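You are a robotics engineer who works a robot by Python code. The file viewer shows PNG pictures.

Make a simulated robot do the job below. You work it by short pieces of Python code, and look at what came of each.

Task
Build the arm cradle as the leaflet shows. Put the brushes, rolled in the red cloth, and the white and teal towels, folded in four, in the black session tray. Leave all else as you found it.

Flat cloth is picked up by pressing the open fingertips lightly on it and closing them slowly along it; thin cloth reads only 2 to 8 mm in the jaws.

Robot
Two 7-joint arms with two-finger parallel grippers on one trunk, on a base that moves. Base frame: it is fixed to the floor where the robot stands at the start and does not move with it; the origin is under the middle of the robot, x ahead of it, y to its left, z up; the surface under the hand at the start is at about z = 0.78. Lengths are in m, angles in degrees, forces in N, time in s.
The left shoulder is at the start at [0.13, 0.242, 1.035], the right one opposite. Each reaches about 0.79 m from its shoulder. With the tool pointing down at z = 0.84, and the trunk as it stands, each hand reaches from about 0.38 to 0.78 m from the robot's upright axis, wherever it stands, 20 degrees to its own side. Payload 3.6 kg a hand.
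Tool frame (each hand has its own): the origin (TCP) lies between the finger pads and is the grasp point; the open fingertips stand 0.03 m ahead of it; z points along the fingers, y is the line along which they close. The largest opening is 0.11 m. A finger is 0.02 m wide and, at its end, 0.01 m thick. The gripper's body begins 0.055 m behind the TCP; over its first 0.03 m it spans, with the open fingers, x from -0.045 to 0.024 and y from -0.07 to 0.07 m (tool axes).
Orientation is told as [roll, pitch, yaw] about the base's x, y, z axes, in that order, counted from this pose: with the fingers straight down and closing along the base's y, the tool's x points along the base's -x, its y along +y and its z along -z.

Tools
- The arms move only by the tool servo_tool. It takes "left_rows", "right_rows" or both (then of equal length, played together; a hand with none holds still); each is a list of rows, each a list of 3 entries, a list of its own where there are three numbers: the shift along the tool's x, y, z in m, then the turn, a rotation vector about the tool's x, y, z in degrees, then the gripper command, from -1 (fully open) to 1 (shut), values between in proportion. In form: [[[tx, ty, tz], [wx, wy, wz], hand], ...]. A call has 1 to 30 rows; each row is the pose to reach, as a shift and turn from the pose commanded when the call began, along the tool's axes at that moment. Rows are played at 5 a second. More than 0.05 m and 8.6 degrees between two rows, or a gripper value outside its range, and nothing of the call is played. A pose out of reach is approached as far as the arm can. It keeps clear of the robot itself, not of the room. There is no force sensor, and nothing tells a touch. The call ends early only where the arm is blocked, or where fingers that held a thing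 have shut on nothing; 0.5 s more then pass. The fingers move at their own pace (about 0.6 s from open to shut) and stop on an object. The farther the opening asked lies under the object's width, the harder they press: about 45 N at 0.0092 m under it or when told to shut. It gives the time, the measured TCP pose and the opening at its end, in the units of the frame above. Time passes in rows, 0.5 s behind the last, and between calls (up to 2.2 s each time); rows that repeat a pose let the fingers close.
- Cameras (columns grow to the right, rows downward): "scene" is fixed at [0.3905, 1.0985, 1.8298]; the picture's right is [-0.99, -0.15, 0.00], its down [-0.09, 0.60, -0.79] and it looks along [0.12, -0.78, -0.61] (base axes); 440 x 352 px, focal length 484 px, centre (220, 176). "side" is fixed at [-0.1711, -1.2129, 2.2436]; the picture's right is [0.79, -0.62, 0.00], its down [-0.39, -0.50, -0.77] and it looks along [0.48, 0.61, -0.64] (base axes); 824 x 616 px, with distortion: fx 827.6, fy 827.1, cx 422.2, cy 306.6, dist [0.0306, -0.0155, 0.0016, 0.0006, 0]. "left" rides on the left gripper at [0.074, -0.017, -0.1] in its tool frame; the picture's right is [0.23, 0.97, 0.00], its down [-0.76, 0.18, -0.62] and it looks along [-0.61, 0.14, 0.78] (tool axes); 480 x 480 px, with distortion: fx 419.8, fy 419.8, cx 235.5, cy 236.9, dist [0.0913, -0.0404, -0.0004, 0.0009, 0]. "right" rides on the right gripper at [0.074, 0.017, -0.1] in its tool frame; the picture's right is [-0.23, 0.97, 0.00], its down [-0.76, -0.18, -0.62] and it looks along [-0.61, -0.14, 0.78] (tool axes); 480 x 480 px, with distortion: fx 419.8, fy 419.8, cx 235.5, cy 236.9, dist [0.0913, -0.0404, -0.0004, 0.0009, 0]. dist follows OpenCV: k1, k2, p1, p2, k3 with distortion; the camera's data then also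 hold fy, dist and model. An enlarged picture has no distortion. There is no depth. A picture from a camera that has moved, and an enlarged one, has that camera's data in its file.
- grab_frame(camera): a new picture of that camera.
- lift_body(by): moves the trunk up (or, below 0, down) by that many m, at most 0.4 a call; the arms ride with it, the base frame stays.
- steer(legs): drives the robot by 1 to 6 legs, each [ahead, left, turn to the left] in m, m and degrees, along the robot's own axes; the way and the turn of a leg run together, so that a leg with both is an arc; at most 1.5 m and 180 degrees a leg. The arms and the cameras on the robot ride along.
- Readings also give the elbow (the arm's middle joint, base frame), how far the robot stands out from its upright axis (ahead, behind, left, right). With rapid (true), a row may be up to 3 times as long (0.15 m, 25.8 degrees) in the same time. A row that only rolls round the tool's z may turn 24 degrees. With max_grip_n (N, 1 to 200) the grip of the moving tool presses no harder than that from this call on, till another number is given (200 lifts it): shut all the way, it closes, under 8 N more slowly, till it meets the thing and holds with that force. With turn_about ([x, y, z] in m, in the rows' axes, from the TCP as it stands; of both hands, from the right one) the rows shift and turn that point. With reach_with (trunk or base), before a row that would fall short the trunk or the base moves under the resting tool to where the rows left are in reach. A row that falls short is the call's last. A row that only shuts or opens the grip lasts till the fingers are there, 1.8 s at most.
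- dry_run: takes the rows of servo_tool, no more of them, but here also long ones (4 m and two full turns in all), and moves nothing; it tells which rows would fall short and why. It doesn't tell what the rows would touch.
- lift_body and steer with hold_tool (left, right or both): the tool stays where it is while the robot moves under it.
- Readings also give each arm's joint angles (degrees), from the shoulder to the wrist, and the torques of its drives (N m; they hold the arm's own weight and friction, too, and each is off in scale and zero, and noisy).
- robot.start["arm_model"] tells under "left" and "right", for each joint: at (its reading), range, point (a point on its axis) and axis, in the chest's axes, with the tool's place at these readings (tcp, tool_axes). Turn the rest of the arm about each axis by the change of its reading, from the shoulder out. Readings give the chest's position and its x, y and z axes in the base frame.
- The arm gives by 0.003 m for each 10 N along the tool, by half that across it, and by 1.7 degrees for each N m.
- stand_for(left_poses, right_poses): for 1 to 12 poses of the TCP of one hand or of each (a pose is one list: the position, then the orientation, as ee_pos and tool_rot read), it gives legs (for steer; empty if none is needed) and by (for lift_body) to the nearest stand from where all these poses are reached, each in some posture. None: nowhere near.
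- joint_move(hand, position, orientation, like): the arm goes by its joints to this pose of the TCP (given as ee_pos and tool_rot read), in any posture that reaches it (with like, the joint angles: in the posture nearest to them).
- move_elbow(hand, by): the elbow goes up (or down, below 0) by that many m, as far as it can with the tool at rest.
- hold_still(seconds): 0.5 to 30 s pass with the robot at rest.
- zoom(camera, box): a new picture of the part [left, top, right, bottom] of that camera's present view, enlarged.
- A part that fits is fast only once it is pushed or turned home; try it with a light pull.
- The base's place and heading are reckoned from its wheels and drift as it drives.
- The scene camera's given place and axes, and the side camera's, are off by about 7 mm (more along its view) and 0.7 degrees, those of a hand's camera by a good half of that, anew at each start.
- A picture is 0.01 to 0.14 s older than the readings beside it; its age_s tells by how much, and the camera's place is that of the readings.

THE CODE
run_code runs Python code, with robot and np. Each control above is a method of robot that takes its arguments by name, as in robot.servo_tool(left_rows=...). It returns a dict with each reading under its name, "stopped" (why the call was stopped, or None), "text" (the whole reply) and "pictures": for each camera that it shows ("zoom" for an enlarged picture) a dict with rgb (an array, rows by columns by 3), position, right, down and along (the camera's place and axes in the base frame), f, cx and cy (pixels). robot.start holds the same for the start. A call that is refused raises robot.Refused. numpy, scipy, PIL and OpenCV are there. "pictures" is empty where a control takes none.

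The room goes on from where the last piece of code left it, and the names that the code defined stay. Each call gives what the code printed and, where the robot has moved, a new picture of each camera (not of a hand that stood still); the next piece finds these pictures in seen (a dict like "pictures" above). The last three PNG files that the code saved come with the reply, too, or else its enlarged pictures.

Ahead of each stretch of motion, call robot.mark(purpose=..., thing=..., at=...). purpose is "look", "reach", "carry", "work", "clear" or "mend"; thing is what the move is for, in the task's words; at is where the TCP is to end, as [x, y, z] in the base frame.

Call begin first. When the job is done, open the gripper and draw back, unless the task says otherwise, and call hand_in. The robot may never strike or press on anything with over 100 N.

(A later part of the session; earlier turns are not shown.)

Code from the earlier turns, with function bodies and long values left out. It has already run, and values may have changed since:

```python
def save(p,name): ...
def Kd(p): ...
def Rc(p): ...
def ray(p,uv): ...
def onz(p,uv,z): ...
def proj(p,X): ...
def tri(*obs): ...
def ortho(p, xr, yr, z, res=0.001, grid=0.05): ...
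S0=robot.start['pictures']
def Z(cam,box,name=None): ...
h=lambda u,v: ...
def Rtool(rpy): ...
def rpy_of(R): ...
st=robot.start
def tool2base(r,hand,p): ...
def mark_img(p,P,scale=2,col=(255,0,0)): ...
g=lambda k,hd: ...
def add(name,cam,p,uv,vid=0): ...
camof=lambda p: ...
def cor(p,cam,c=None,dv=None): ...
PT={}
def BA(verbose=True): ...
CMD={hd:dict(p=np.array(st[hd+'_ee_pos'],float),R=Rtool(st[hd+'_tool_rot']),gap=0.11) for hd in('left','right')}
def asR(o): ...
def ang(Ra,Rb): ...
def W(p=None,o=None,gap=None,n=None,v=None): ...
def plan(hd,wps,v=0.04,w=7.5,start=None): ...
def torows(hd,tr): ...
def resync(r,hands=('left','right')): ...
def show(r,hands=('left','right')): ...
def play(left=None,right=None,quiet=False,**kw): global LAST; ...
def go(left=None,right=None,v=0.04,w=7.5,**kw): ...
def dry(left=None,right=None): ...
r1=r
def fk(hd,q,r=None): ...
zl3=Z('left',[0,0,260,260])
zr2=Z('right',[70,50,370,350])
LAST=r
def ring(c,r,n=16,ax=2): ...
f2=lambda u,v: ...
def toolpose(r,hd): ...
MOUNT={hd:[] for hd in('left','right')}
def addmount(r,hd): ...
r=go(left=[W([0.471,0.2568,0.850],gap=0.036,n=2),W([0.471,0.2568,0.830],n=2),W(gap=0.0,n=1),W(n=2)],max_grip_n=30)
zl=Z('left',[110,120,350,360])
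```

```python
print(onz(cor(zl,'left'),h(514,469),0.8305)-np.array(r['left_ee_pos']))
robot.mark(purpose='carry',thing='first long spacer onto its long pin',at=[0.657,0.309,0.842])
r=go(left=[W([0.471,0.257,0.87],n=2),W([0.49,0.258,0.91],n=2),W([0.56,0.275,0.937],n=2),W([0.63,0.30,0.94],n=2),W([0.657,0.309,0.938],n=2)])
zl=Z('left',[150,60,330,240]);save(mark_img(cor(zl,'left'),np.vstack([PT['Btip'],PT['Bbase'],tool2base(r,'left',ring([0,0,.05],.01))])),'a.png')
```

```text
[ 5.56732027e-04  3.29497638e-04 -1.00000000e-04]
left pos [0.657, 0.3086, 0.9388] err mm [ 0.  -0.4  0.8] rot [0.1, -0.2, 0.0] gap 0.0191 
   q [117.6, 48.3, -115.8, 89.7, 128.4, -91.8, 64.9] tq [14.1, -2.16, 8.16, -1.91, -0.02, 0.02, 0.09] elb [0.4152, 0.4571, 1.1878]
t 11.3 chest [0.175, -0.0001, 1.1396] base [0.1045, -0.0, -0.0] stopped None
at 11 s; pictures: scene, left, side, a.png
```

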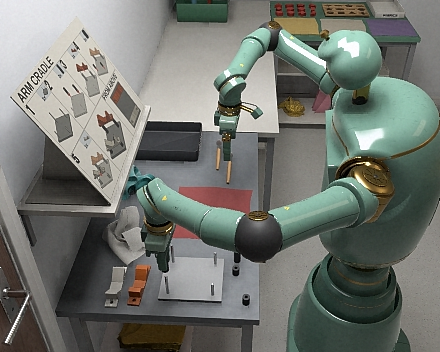

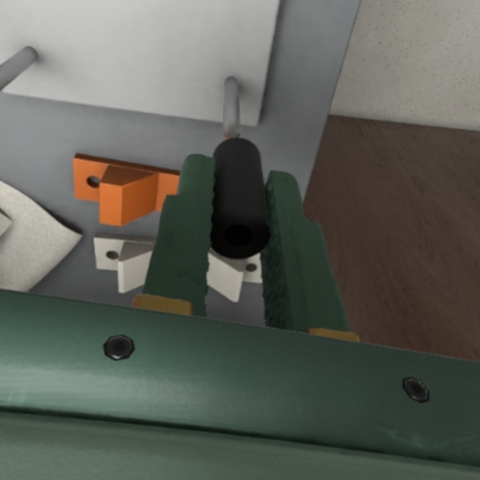

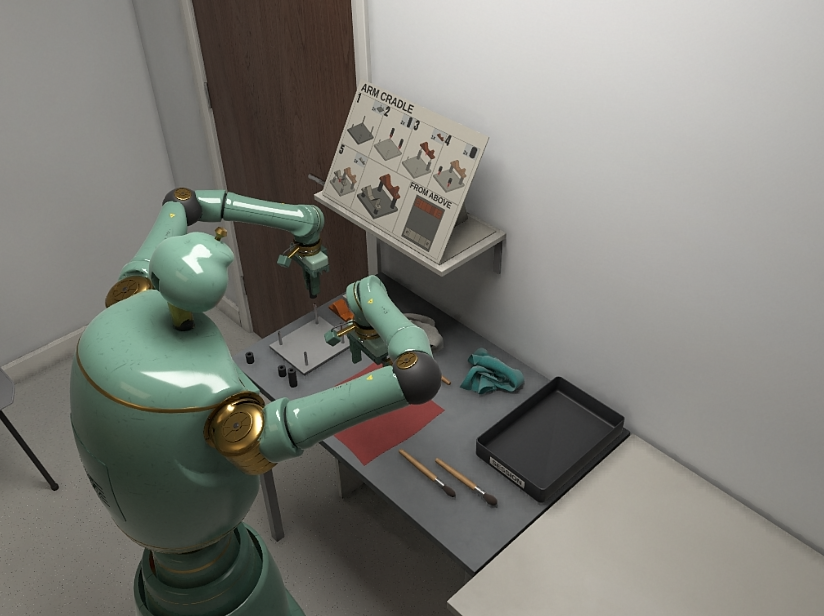

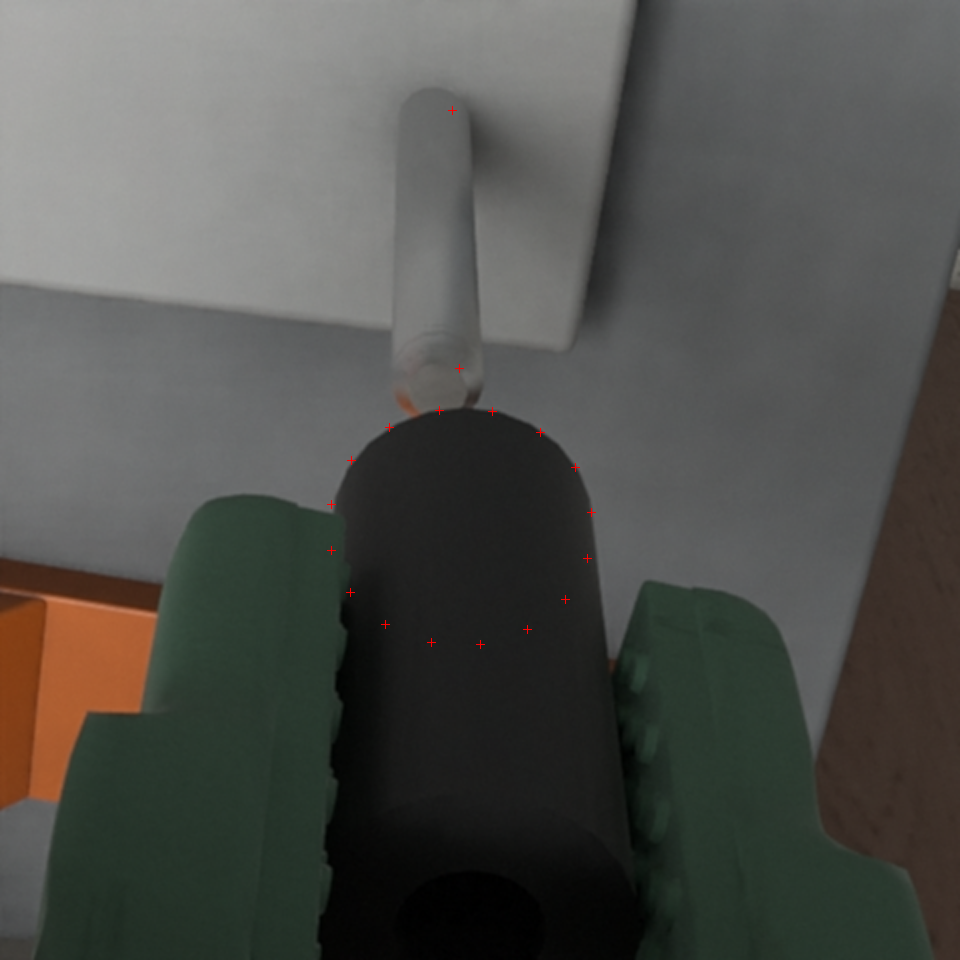

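```python
c=cor(zl,'left');tcp=np.array(r['left_ee_pos'])
print('tip',onz(c,h(439,388),0.8597),'base',onz(c,h(434,120),0.7917),'bottom',tool2base(r,'left',[0,0,.05]))
def fixedcheck(P,marks,half=0.06,name='b.png'):
    ims=[];out=[]
    for cam in('scene','side'):
        c0=cor(S0[cam],cam);uv=proj(c0,P)[0];d=np.linalg.norm(c0['position']-P);s=max(half*c0['f']/d,37 if cam=='scene' else 69)
        z=Z(cam,[uv[0]-s,uv[1]-s*(.8 if cam=='scene' else .745),uv[0]+s,uv[1]+s*(.8 if cam=='scene' else .745)]);out.append(z)
        ims.append(mark_img(cor(z,cam),marks,2 if cam=='scene' else 1))
    H=max(i.shape[0] for i in ims);save(np.hstack([np.pad(i,((0,H-i.shape[0]),(0,0),(0,0))) for i in ims]),name);return out
fz=fixedcheck(PT['Btip'],np.vstack([PT['Btip'],tool2base(r,'left',ring([0,0,.05],.01,8))]))
```

```text
tip [0.65913322 0.30758463 0.8597    ] base [0.65863306 0.30713654 0.7917    ] bottom [[0.65717453 0.30868727 0.88880038]]
at 11 s; pictures: b.png
```

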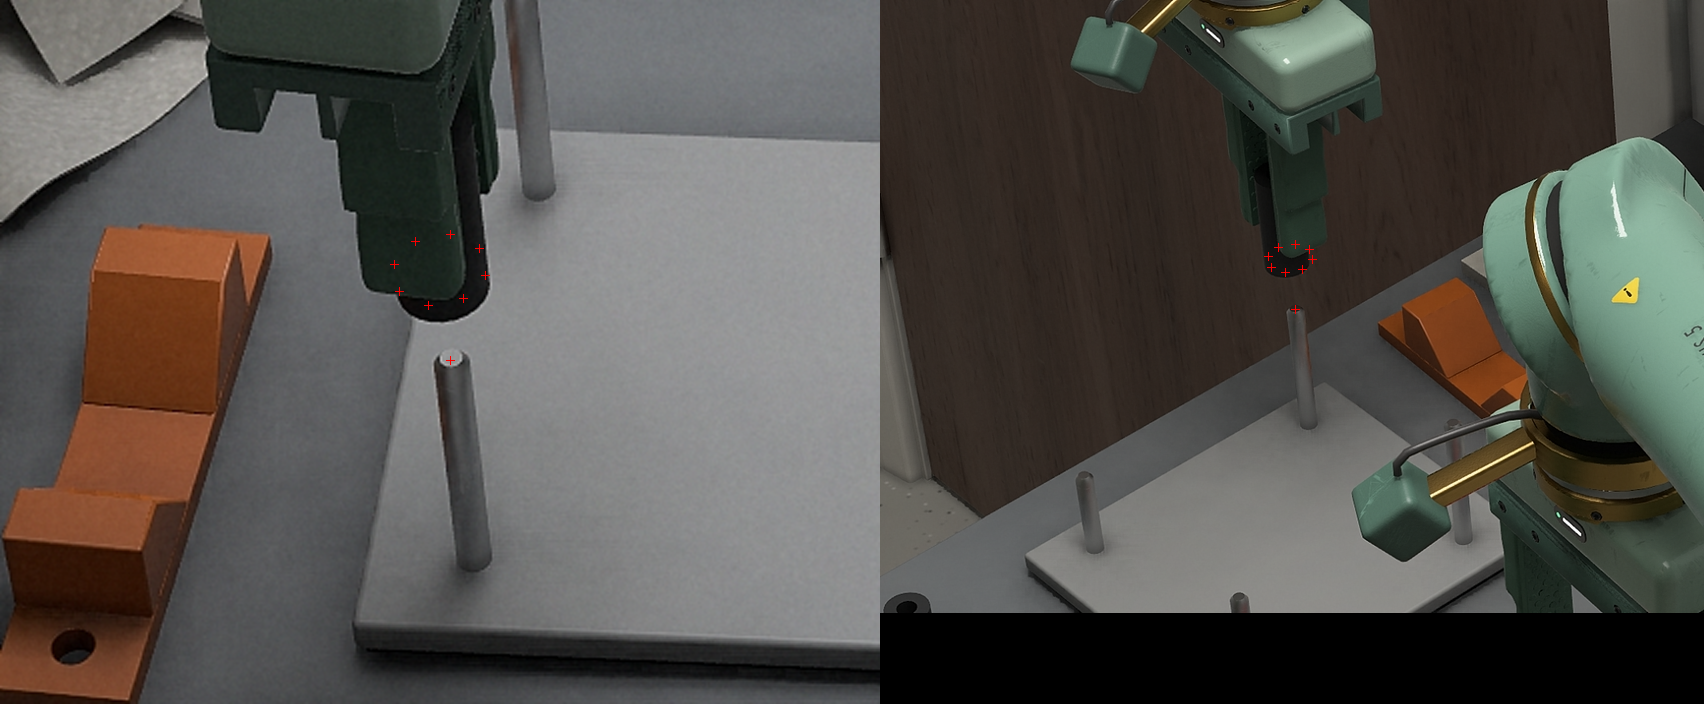

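```python
a,b=cor(fz[0],'scene'),cor(fz[1],'side')
B0=tool2base(r,'left',[0,0,.05])[0]
ua=proj(a,B0)[0]+np.array([4,15])/2;ub=proj(b,B0)[0]+np.array([-3,5])
Bs=tri((a,ua),(b,ub));Ps=tri((a,h(452,358)),(b,(1295-880,311)))
print(Bs,Ps,'pin-bottom',Ps[0]-Bs[0])
print('hand cam at that height',onz(c,h(439,388),B0[2]+(Ps[0]-Bs[0])[2])-B0)
```

```text
(array([0.65616555, 0.31003772, 0.88567301]), [0.0, 0.0]) (array([0.65648554, 0.30804043, 0.85926308]), [0.0003, 0.0003]) pin-bottom [ 0.00031999 -0.00199729 -0.02640992]
hand cam at that height [ 0.00077026 -0.0013897  -0.02640992]
at 11 s; pictures: none, as the robot has not moved
```

```python
xy=CMD['left']['p'][:2]+[0.0006,-0.0016]
r=go(left=[W([*xy,0.921],n=2),W([*xy,0.913],n=2),W([*xy,0.904],n=3)])
zl=Z('left',[150,90,330,270]);save(mark_img(cor(zl,'left'),np.vstack([tool2base(r,'left',ring([0,0,.05],.01))])),'a.png')
```

```text
left pos [0.6572, 0.3069, 0.905] err mm [-0.4 -0.5  1. ] rot [0.1, -0.3, 0.0] gap 0.0191 
   q [113.4, 47.9, -115.7, 89.3, 124.0, -87.5, 64.0] tq [13.09, -1.04, 7.36, -1.09, 0.22, -0.01, 0.1] elb [0.4199, 0.456, 1.1719]
t 13.0 chest [0.1751, -0.0, 1.1396] base [0.1045, -0.0, -0.0] stopped None
at 13 s; pictures: scene, left, side, a.png
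```

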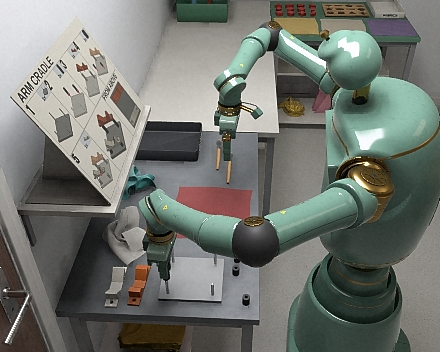

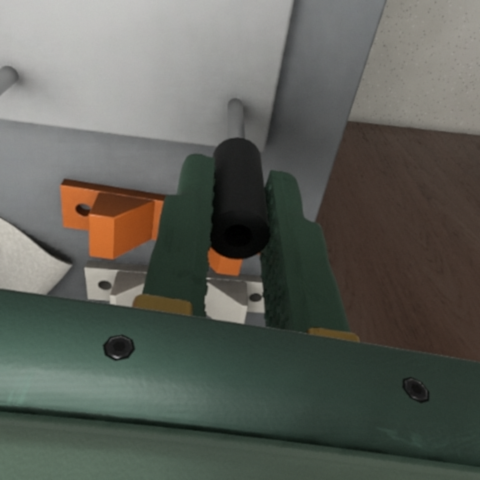

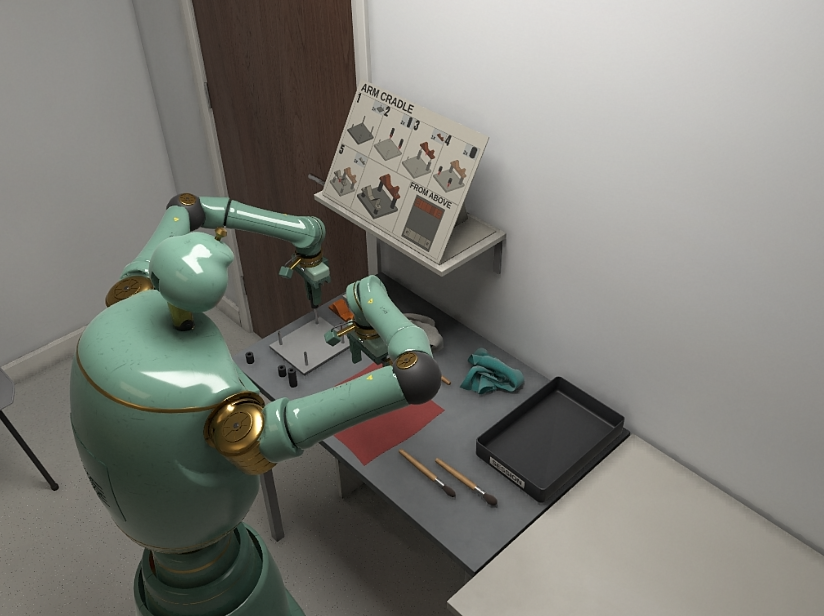

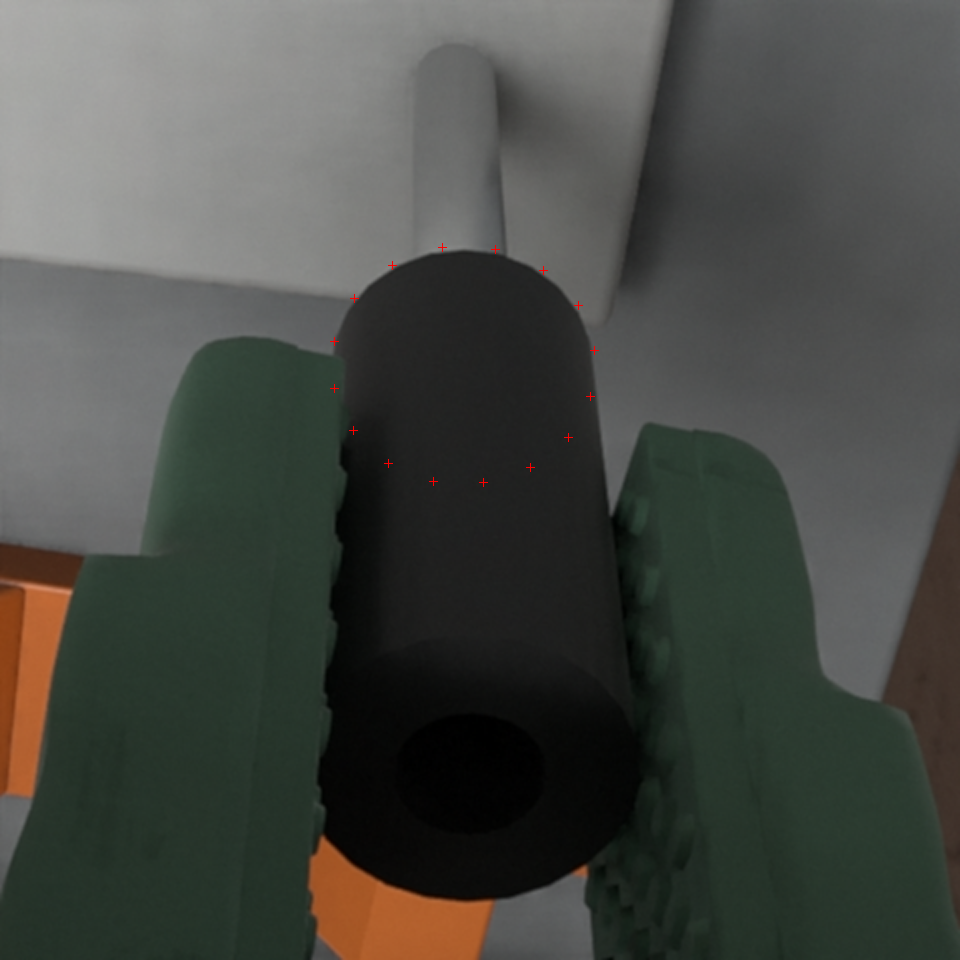

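```python
r=go(left=[W([*xy,0.853],n=4),W([*xy,0.846],n=2),W([*xy,0.840],n=3)])
zl=Z('left',[150,90,330,270]);save(mark_img(cor(zl,'left'),np.vstack([tool2base(r,'left',ring([0,0,.05],.01))])),'a.png')
fz=fixedcheck(PT['Bbase']+[0,0,.02],np.vstack([PT['Btip'],ring(PT['Bbase'],.01,8)]))
```

```text
left pos [0.6575, 0.3073, 0.8452] err mm [-0.1 -0.1  5.2] rot [0.1, -0.3, 0.1] gap 0.0191 
   q [105.3, 46.4, -115.3, 86.2, 117.2, -80.2, 61.2] tq [9.18, -1.75, 5.26, -0.91, 0.24, 0.31, 0.09] elb [0.4281, 0.45, 1.1411]
t 15.1 chest [0.1743, -0.0003, 1.1398] base [0.1044, -0.0, 0.1] stopped None
at 15 s; pictures: scene, left, side, a.png, b.png
```

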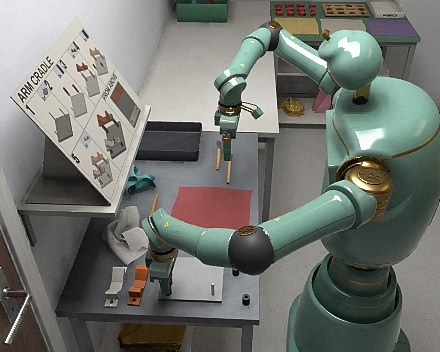

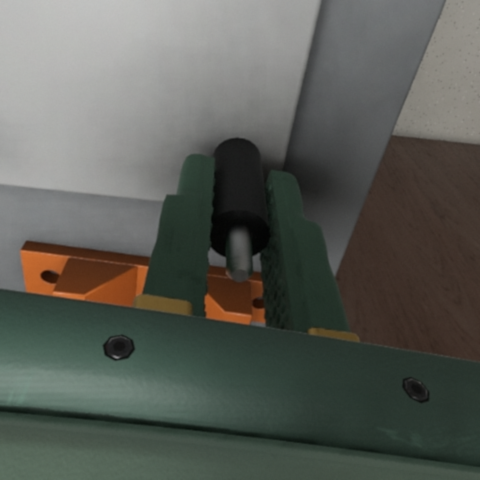

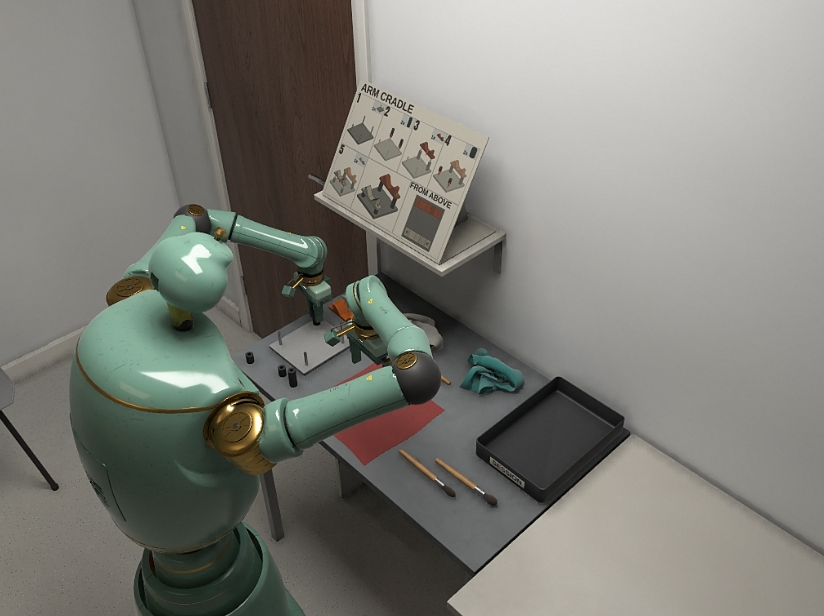

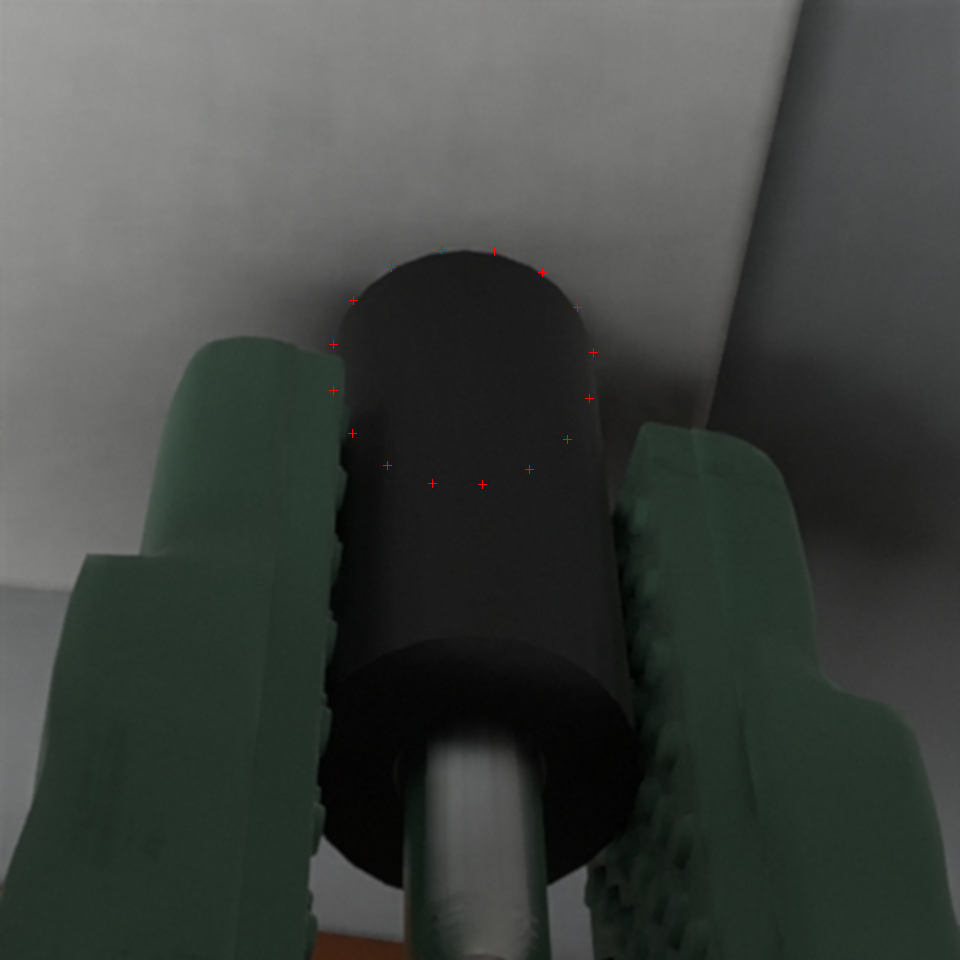

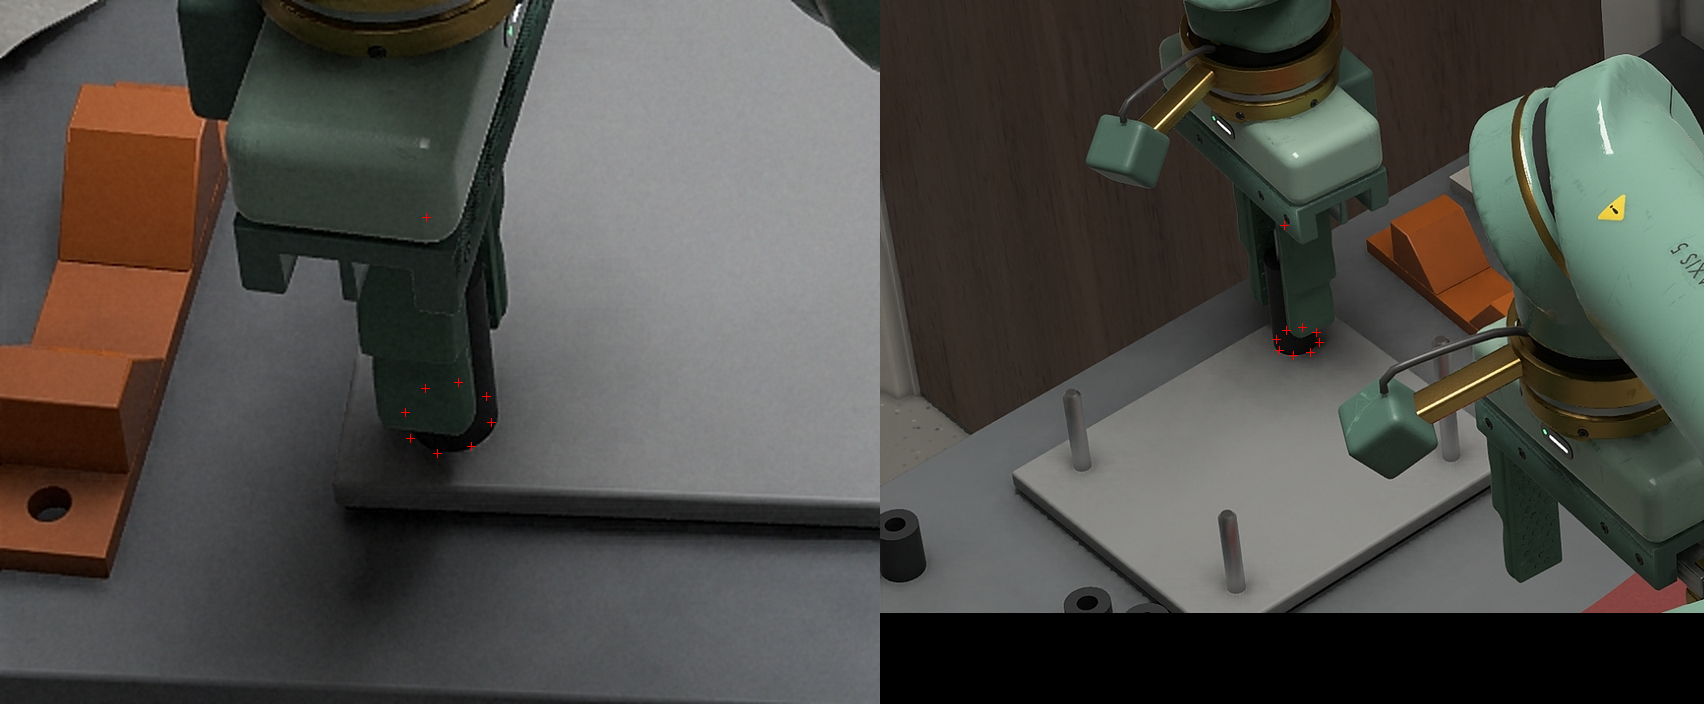

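```python
robot.mark(purpose='work',thing='first long spacer: light pull to check the fit',at=[0.657,0.307,0.848])
zq0=Z('left',[170,180,310,320])
r=go(left=[W([*xy,0.8475],n=3)])
zq1=Z('left',[170,180,310,320]);save(np.hstack([zq0['rgb'],zq1['rgb']]),'a.png')
fz=fixedcheck(PT['Bbase']+[0,0,.02],np.vstack([PT['Pfl'],ring(PT['Bbase'],.01,8)]))
```

```text
left pos [0.6574, 0.307, 0.8482] err mm [-0.2 -0.4  0.7] rot [0.1, -0.2, 0.0] gap 0.0191 
   q [105.7, 46.6, -115.2, 86.5, 117.6, -80.9, 61.5] tq [14.4, -0.9, 7.54, -1.4, 0.1, -0.06, 0.12] elb [0.427, 0.45, 1.1421]
t 16.1 chest [0.175, -0.0001, 1.1397] base [0.1045, -0.0, -0.0] stopped None
at 16 s; pictures: scene, left, side, a.png, b.png
```

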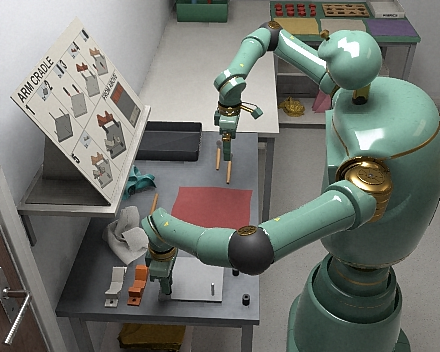

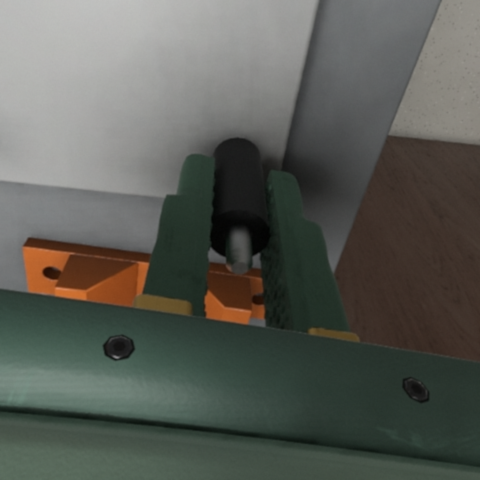

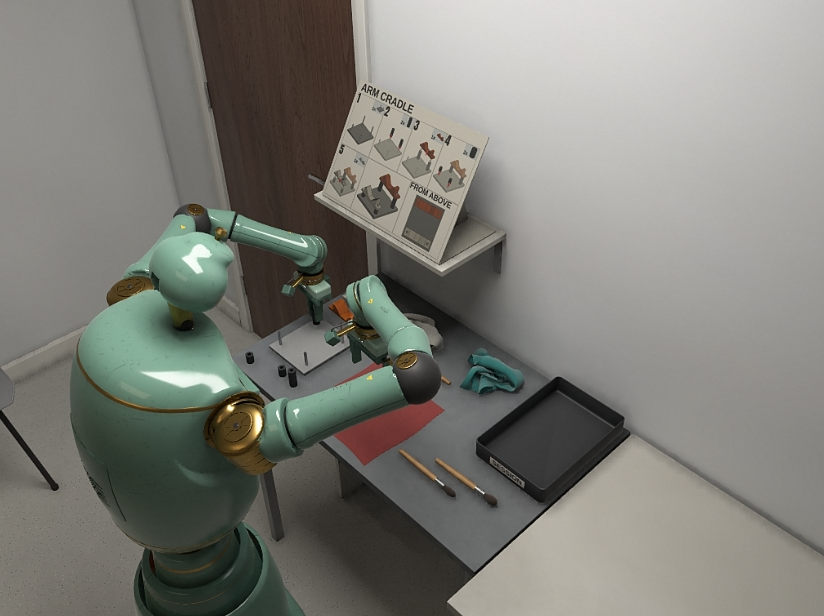

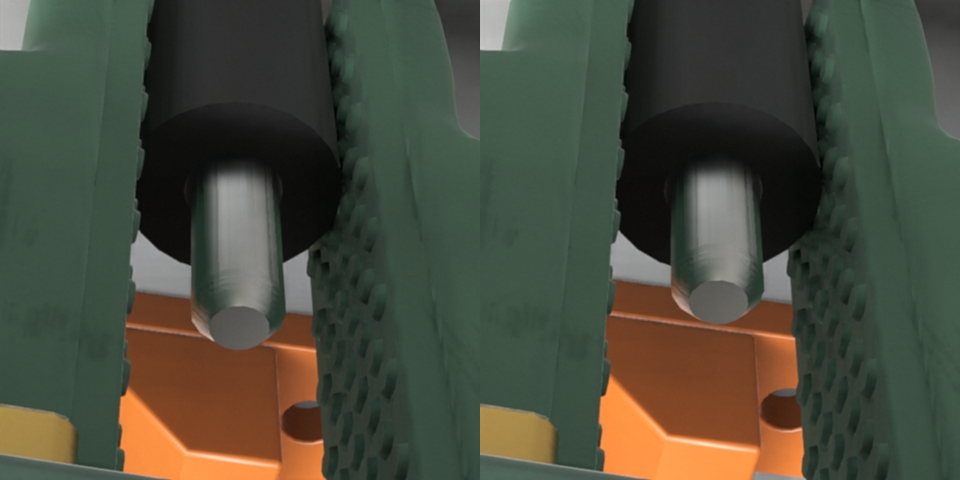

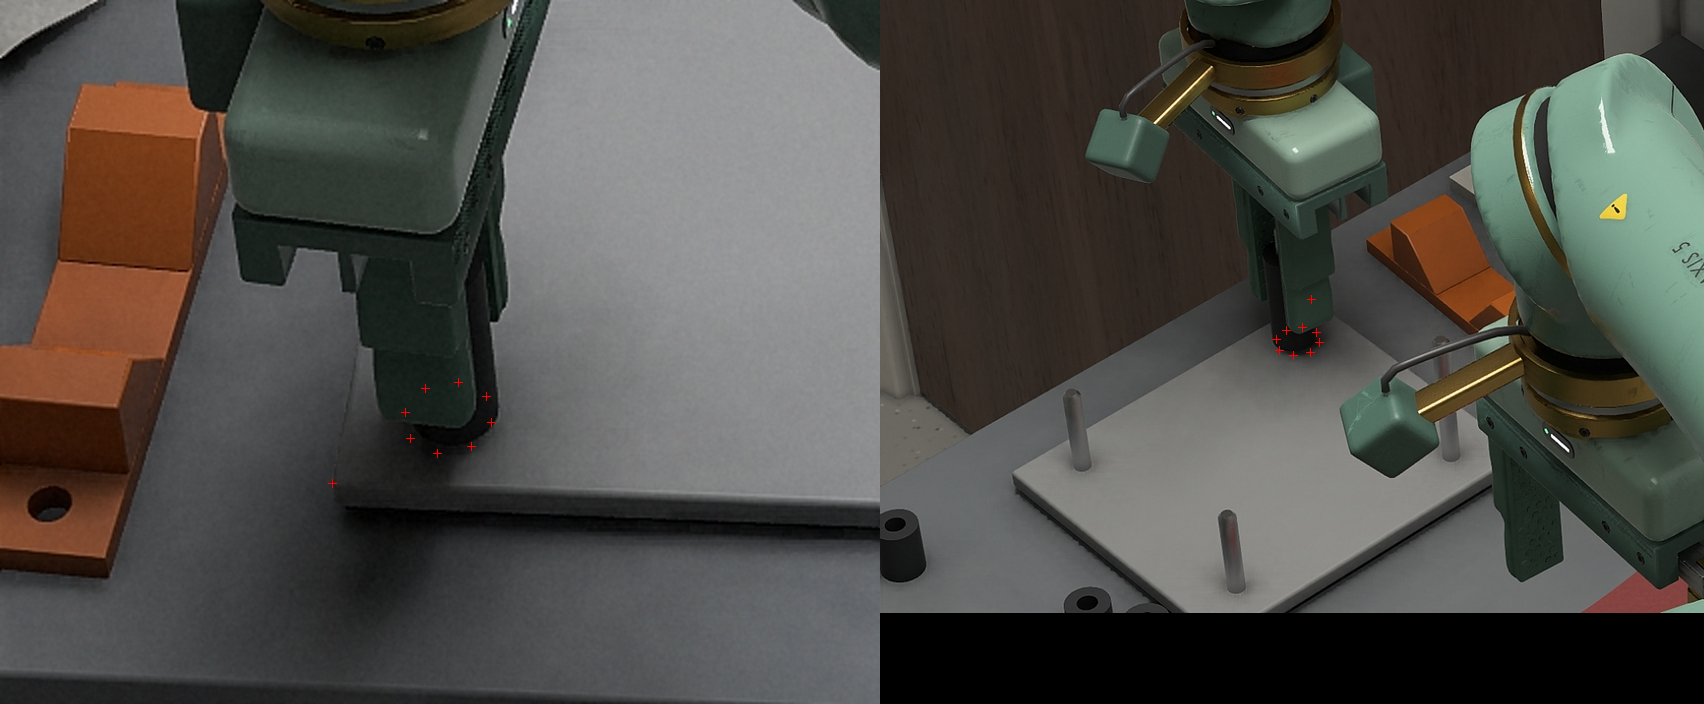

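```python
robot.mark(purpose='work',thing='first long spacer: press home',at=[0.657,0.307,0.845])
r=go(left=[W([*xy,0.8345],n=4)])
zq2=Z('left',[170,180,310,320]);save(np.hstack([zq0['rgb'],zq2['rgb']]),'a.png')
def blobtip(z,uv): return onz(cor(z,'left'),uv,0)
c0=cor(zq0,'left');o,v=ray(c0,(239,328));T=Rtool([0.1,-0.3,0.1]);o2=T.T@(o-np.array([0.6575,0.3073,0.8452]));v2=T.T@v;print('pin tip in tool',o2-v2*o2[0]/v2[0])
```

```text
left pos [0.6572, 0.3068, 0.8449] err mm [-0.4 -0.6 10.4] rot [0.1, -0.4, 0.1] gap 0.0191 
   q [105.0, 46.4, -115.0, 86.0, 117.1, -80.3, 61.1] tq [4.82, -2.59, 2.66, -0.15, 0.34, 0.74, 0.15] elb [0.4282, 0.4491, 1.14]
t 17.1 chest [0.1727, -0.0004, 1.1401] base [0.1044, 0.0001, 0.1] stopped None
pin tip in tool [ 0.          0.00014476 -0.01786878]
at 17 s; pictures: scene, left, side, a.png
```

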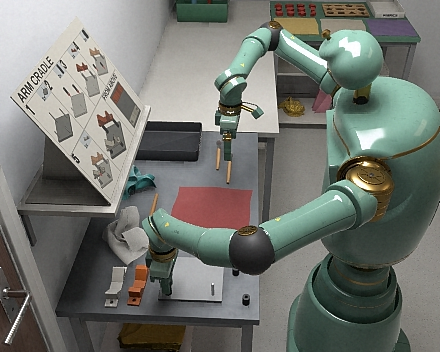

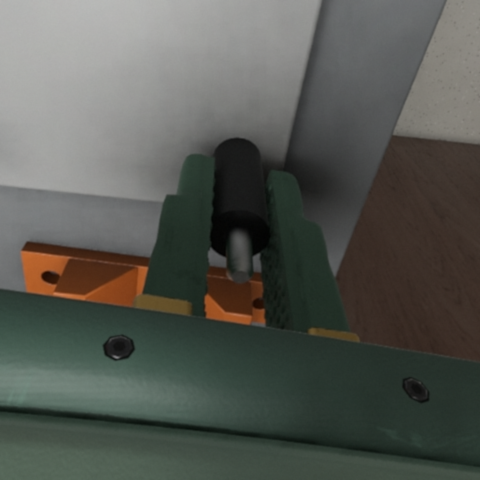

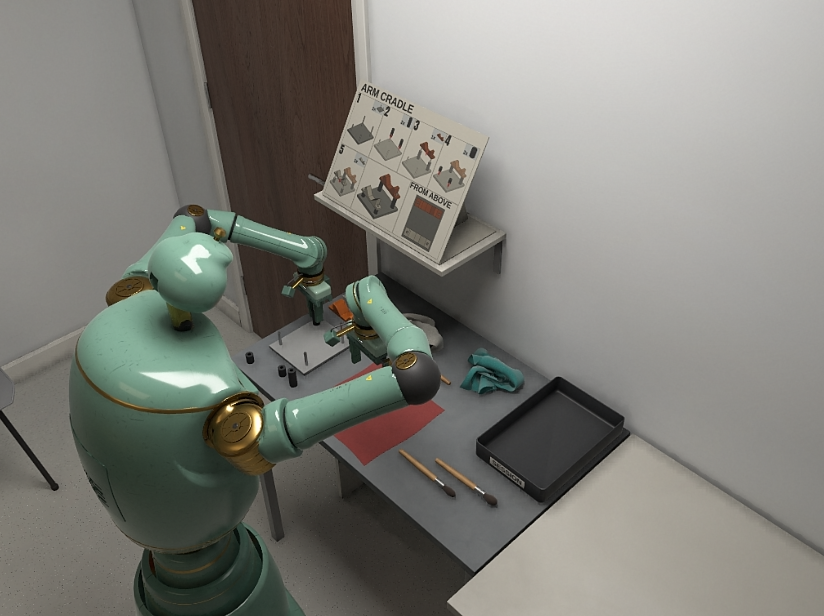

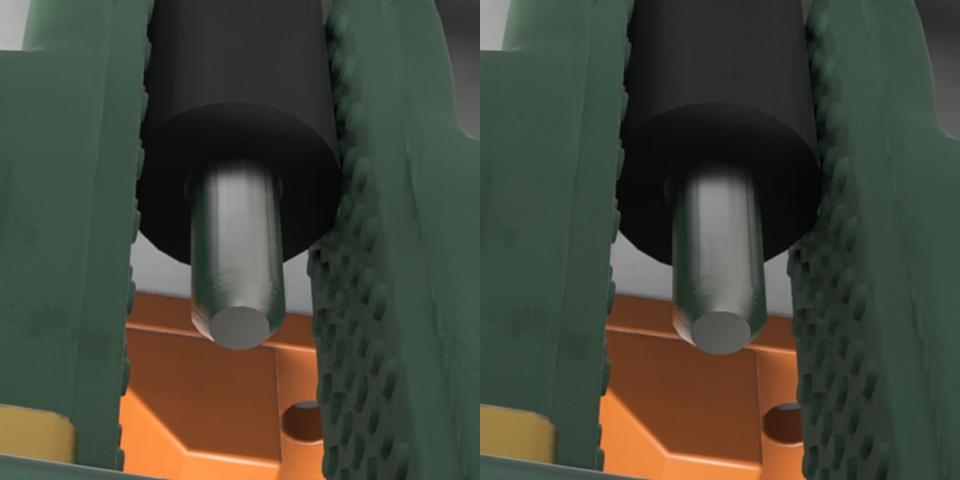

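```python
robot.mark(purpose='clear',thing='first long spacer',at=[0.655,0.305,0.91])
r=go(left=[W([*xy,0.843],n=1),W([*xy,0.844],gap=0.038,n=1),W([*xy,0.845],n=1),W([*xy,0.875],n=1),W([xy[0]-.003,xy[1]-.002,0.905],n=1)],quiet=True)
robot.mark(purpose='reach',thing='second long spacer',at=[0.491,0.159,0.83])
r=go(left=[W([0.62,0.275,0.915],n=2),W([0.51,0.175,0.90],n=4),W([0.4912,0.159,0.872],n=2),W([0.4912,0.159,0.830],n=3),W(gap=0.0,n=1),W(n=2)])
zl=Z('left',[110,120,350,360]);save(mark_img(cor(zl,'left'),np.vstack([tool2base(r,'left',[0,0,0]),tool2base(r,'left',ring([0,0,.05],.01))])),'a.png')
```

```text
left pos [0.4903, 0.1584, 0.8303] err mm [-0.9 -0.6  0.3] rot [0.1, 0.0, 0.1] gap 0.0186 
   q [107.4, 38.1, -121.6, 125.2, 98.8, -76.4, 110.2] tq [11.61, -0.69, 6.57, 0.42, 0.07, 0.02, 0.1] elb [0.4542, 0.4149, 1.15]
t 22.6 chest [0.175, -0.0001, 1.1398] base [0.1045, -0.0, -0.0] stopped None
at 23 s; pictures: scene, left, side, a.png
```

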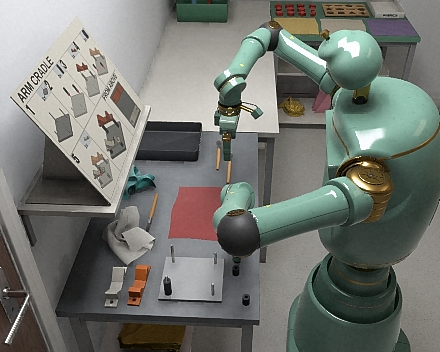

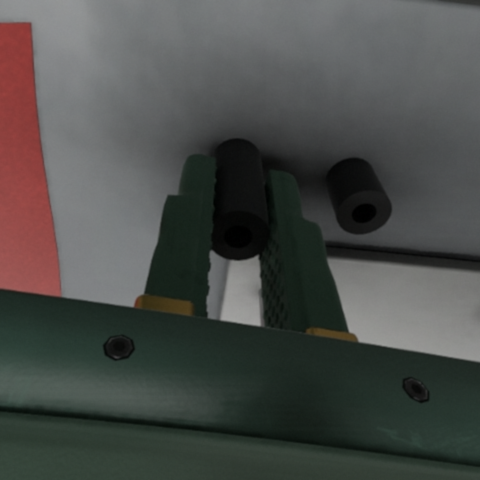

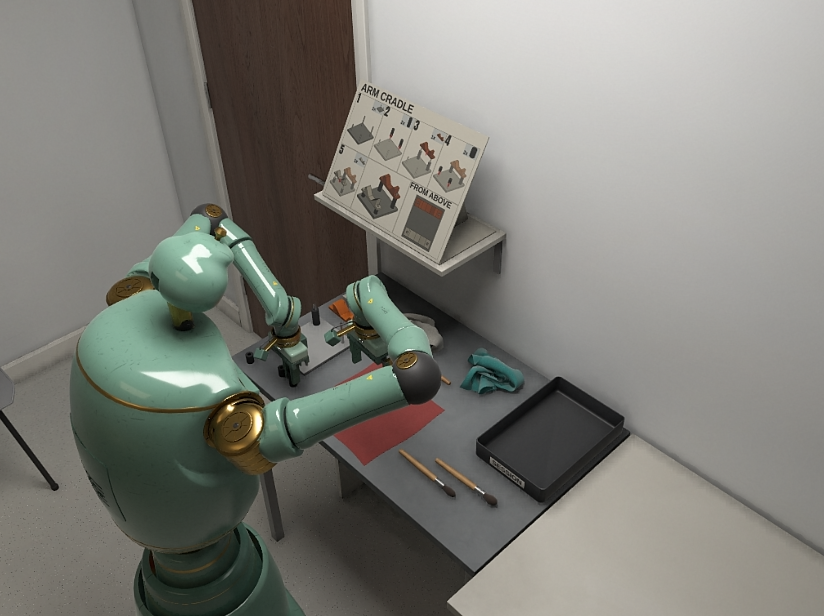

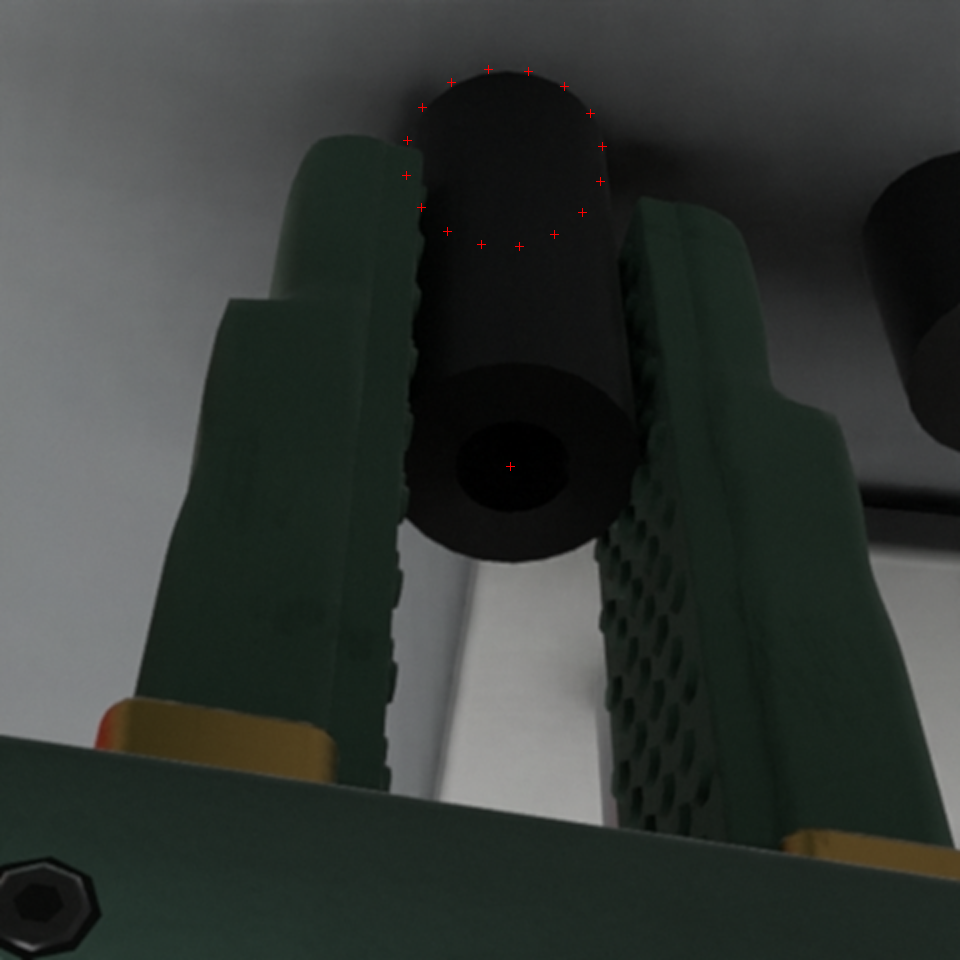

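```python
robot.mark(purpose='carry',thing='second long spacer onto its long pin',at=[0.668,0.198,0.845])
r=go(left=[W([0.491,0.159,0.87],n=2),W([0.505,0.16,0.912],n=2),W([0.57,0.174,0.937],n=2),W([0.64,0.192,0.941],n=2),W([0.668,0.1976,0.940],n=2)])
zl=Z('left',[150,60,330,240]);save(mark_img(cor(zl,'left'),np.vstack([tool2base(r,'left',[[0,0,.05+r['left_ee_pos'][2]-0.9124],[0,0,.118+r['left_ee_pos'][2]-0.9124]]),tool2base(r,'left',ring([0,0,.05],.01))])),'a.png')
```

```text
left pos [0.6673, 0.1968, 0.941] err mm [-0.7 -0.8  1. ] rot [-0.3, -0.1, 0.0] gap 0.0183 
   q [115.1, 33.9, -112.2, 87.3, 129.7, -91.0, 76.5] tq [15.48, -0.16, 7.63, -1.76, 0.02, 0.02, 0.13] elb [0.4621, 0.3941, 1.1919]
t 25.2 chest [0.1749, -0.0001, 1.1399] base [0.1044, -0.0, -0.0] stopped None
at 25 s; pictures: scene, left, side, a.png
```

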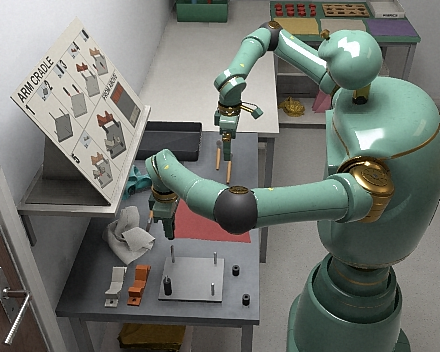

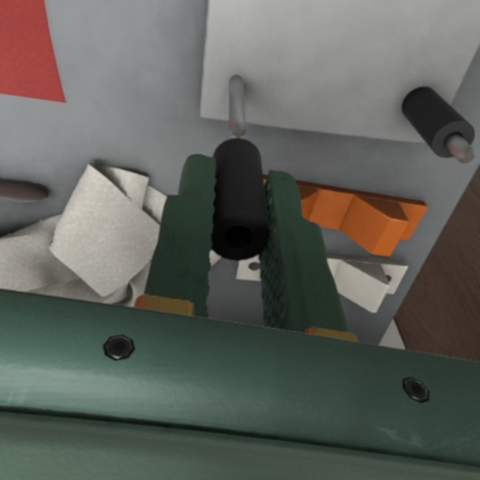

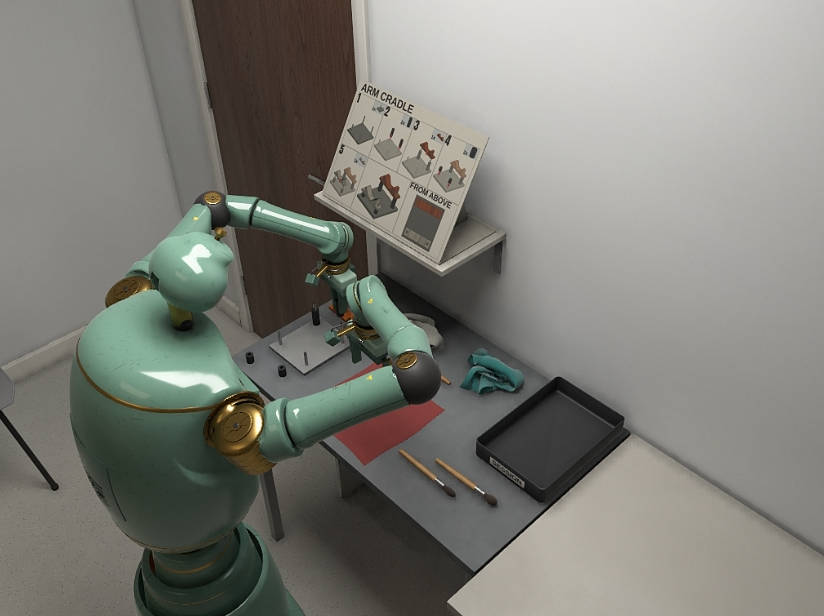

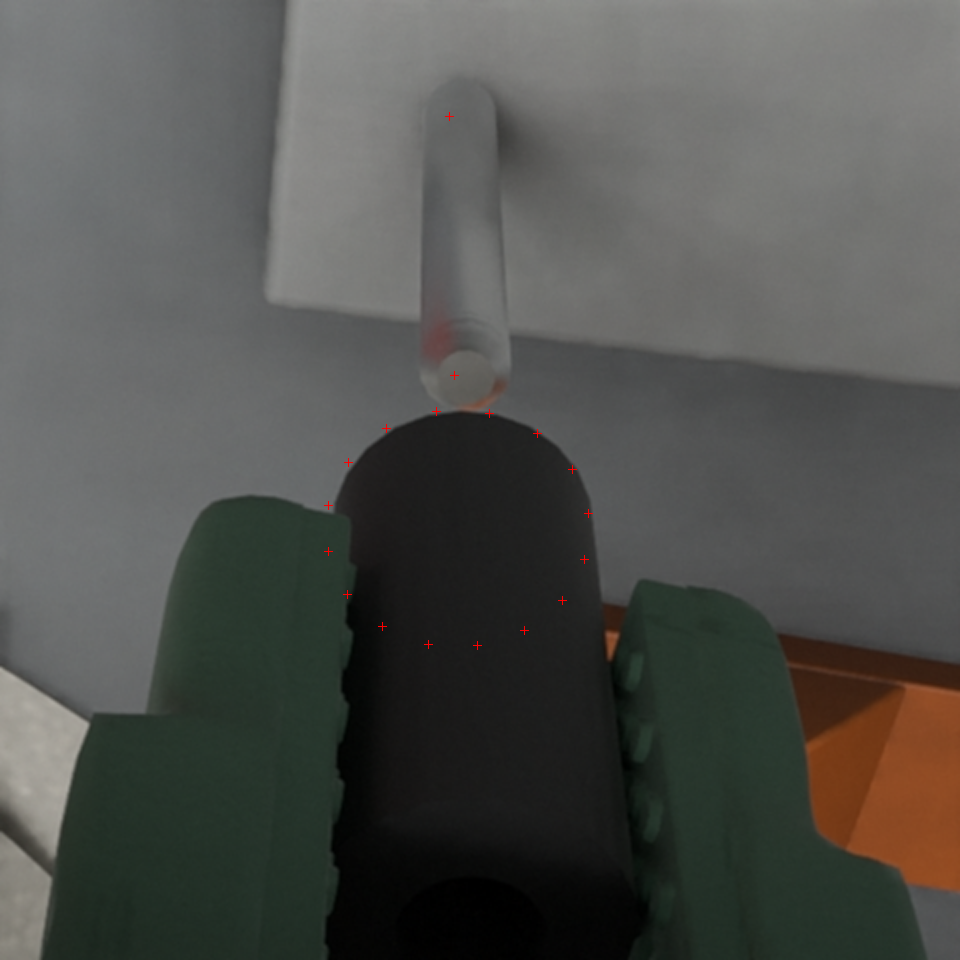

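```python
xy=CMD['left']['p'][:2]+[0.0,0.0005]
r=go(left=[W([*xy,0.918],n=2),W([*xy,0.904],n=4)])
assert r['left_ee_pos'][2]<0.9075
r=go(left=[W([*xy,0.853],n=4),W([*xy,0.846],n=2),W([*xy,0.840],n=2)])
zl=Z('left',[170,180,310,320],'a.png');Aread=np.array(r['left_ee_pos'])
```

```text
left pos [0.6675, 0.1976, 0.905] err mm [-0.5 -0.5  1. ] rot [-0.3, -0.1, 0.1] gap 0.0183 
   q [110.9, 33.7, -112.5, 86.8, 125.0, -87.3, 75.6] tq [15.34, -0.64, 7.82, -1.66, 0.1, -0.03, 0.14] elb [0.4659, 0.3931, 1.1722]
t 27.2 chest [0.1751, -0.0001, 1.1398] base [0.1044, -0.0, -0.0] stopped None
left pos [0.6672, 0.1973, 0.8446] err mm [-0.8 -0.8  4.6] rot [-0.2, -0.2, 0.1] gap 0.0183 
   q [104.1, 32.0, -114.3, 83.6, 118.2, -79.9, 72.8] tq [12.51, -0.46, 5.49, -0.56, 0.44, 0.16, 0.13] elb [0.472, 0.3839, 1.1411]
t 29.0 chest [0.174, -0.0001, 1.1413] base [0.1044, -0.0, 0.1] stopped None
at 29 s; pictures: scene, left, side, a.png
```

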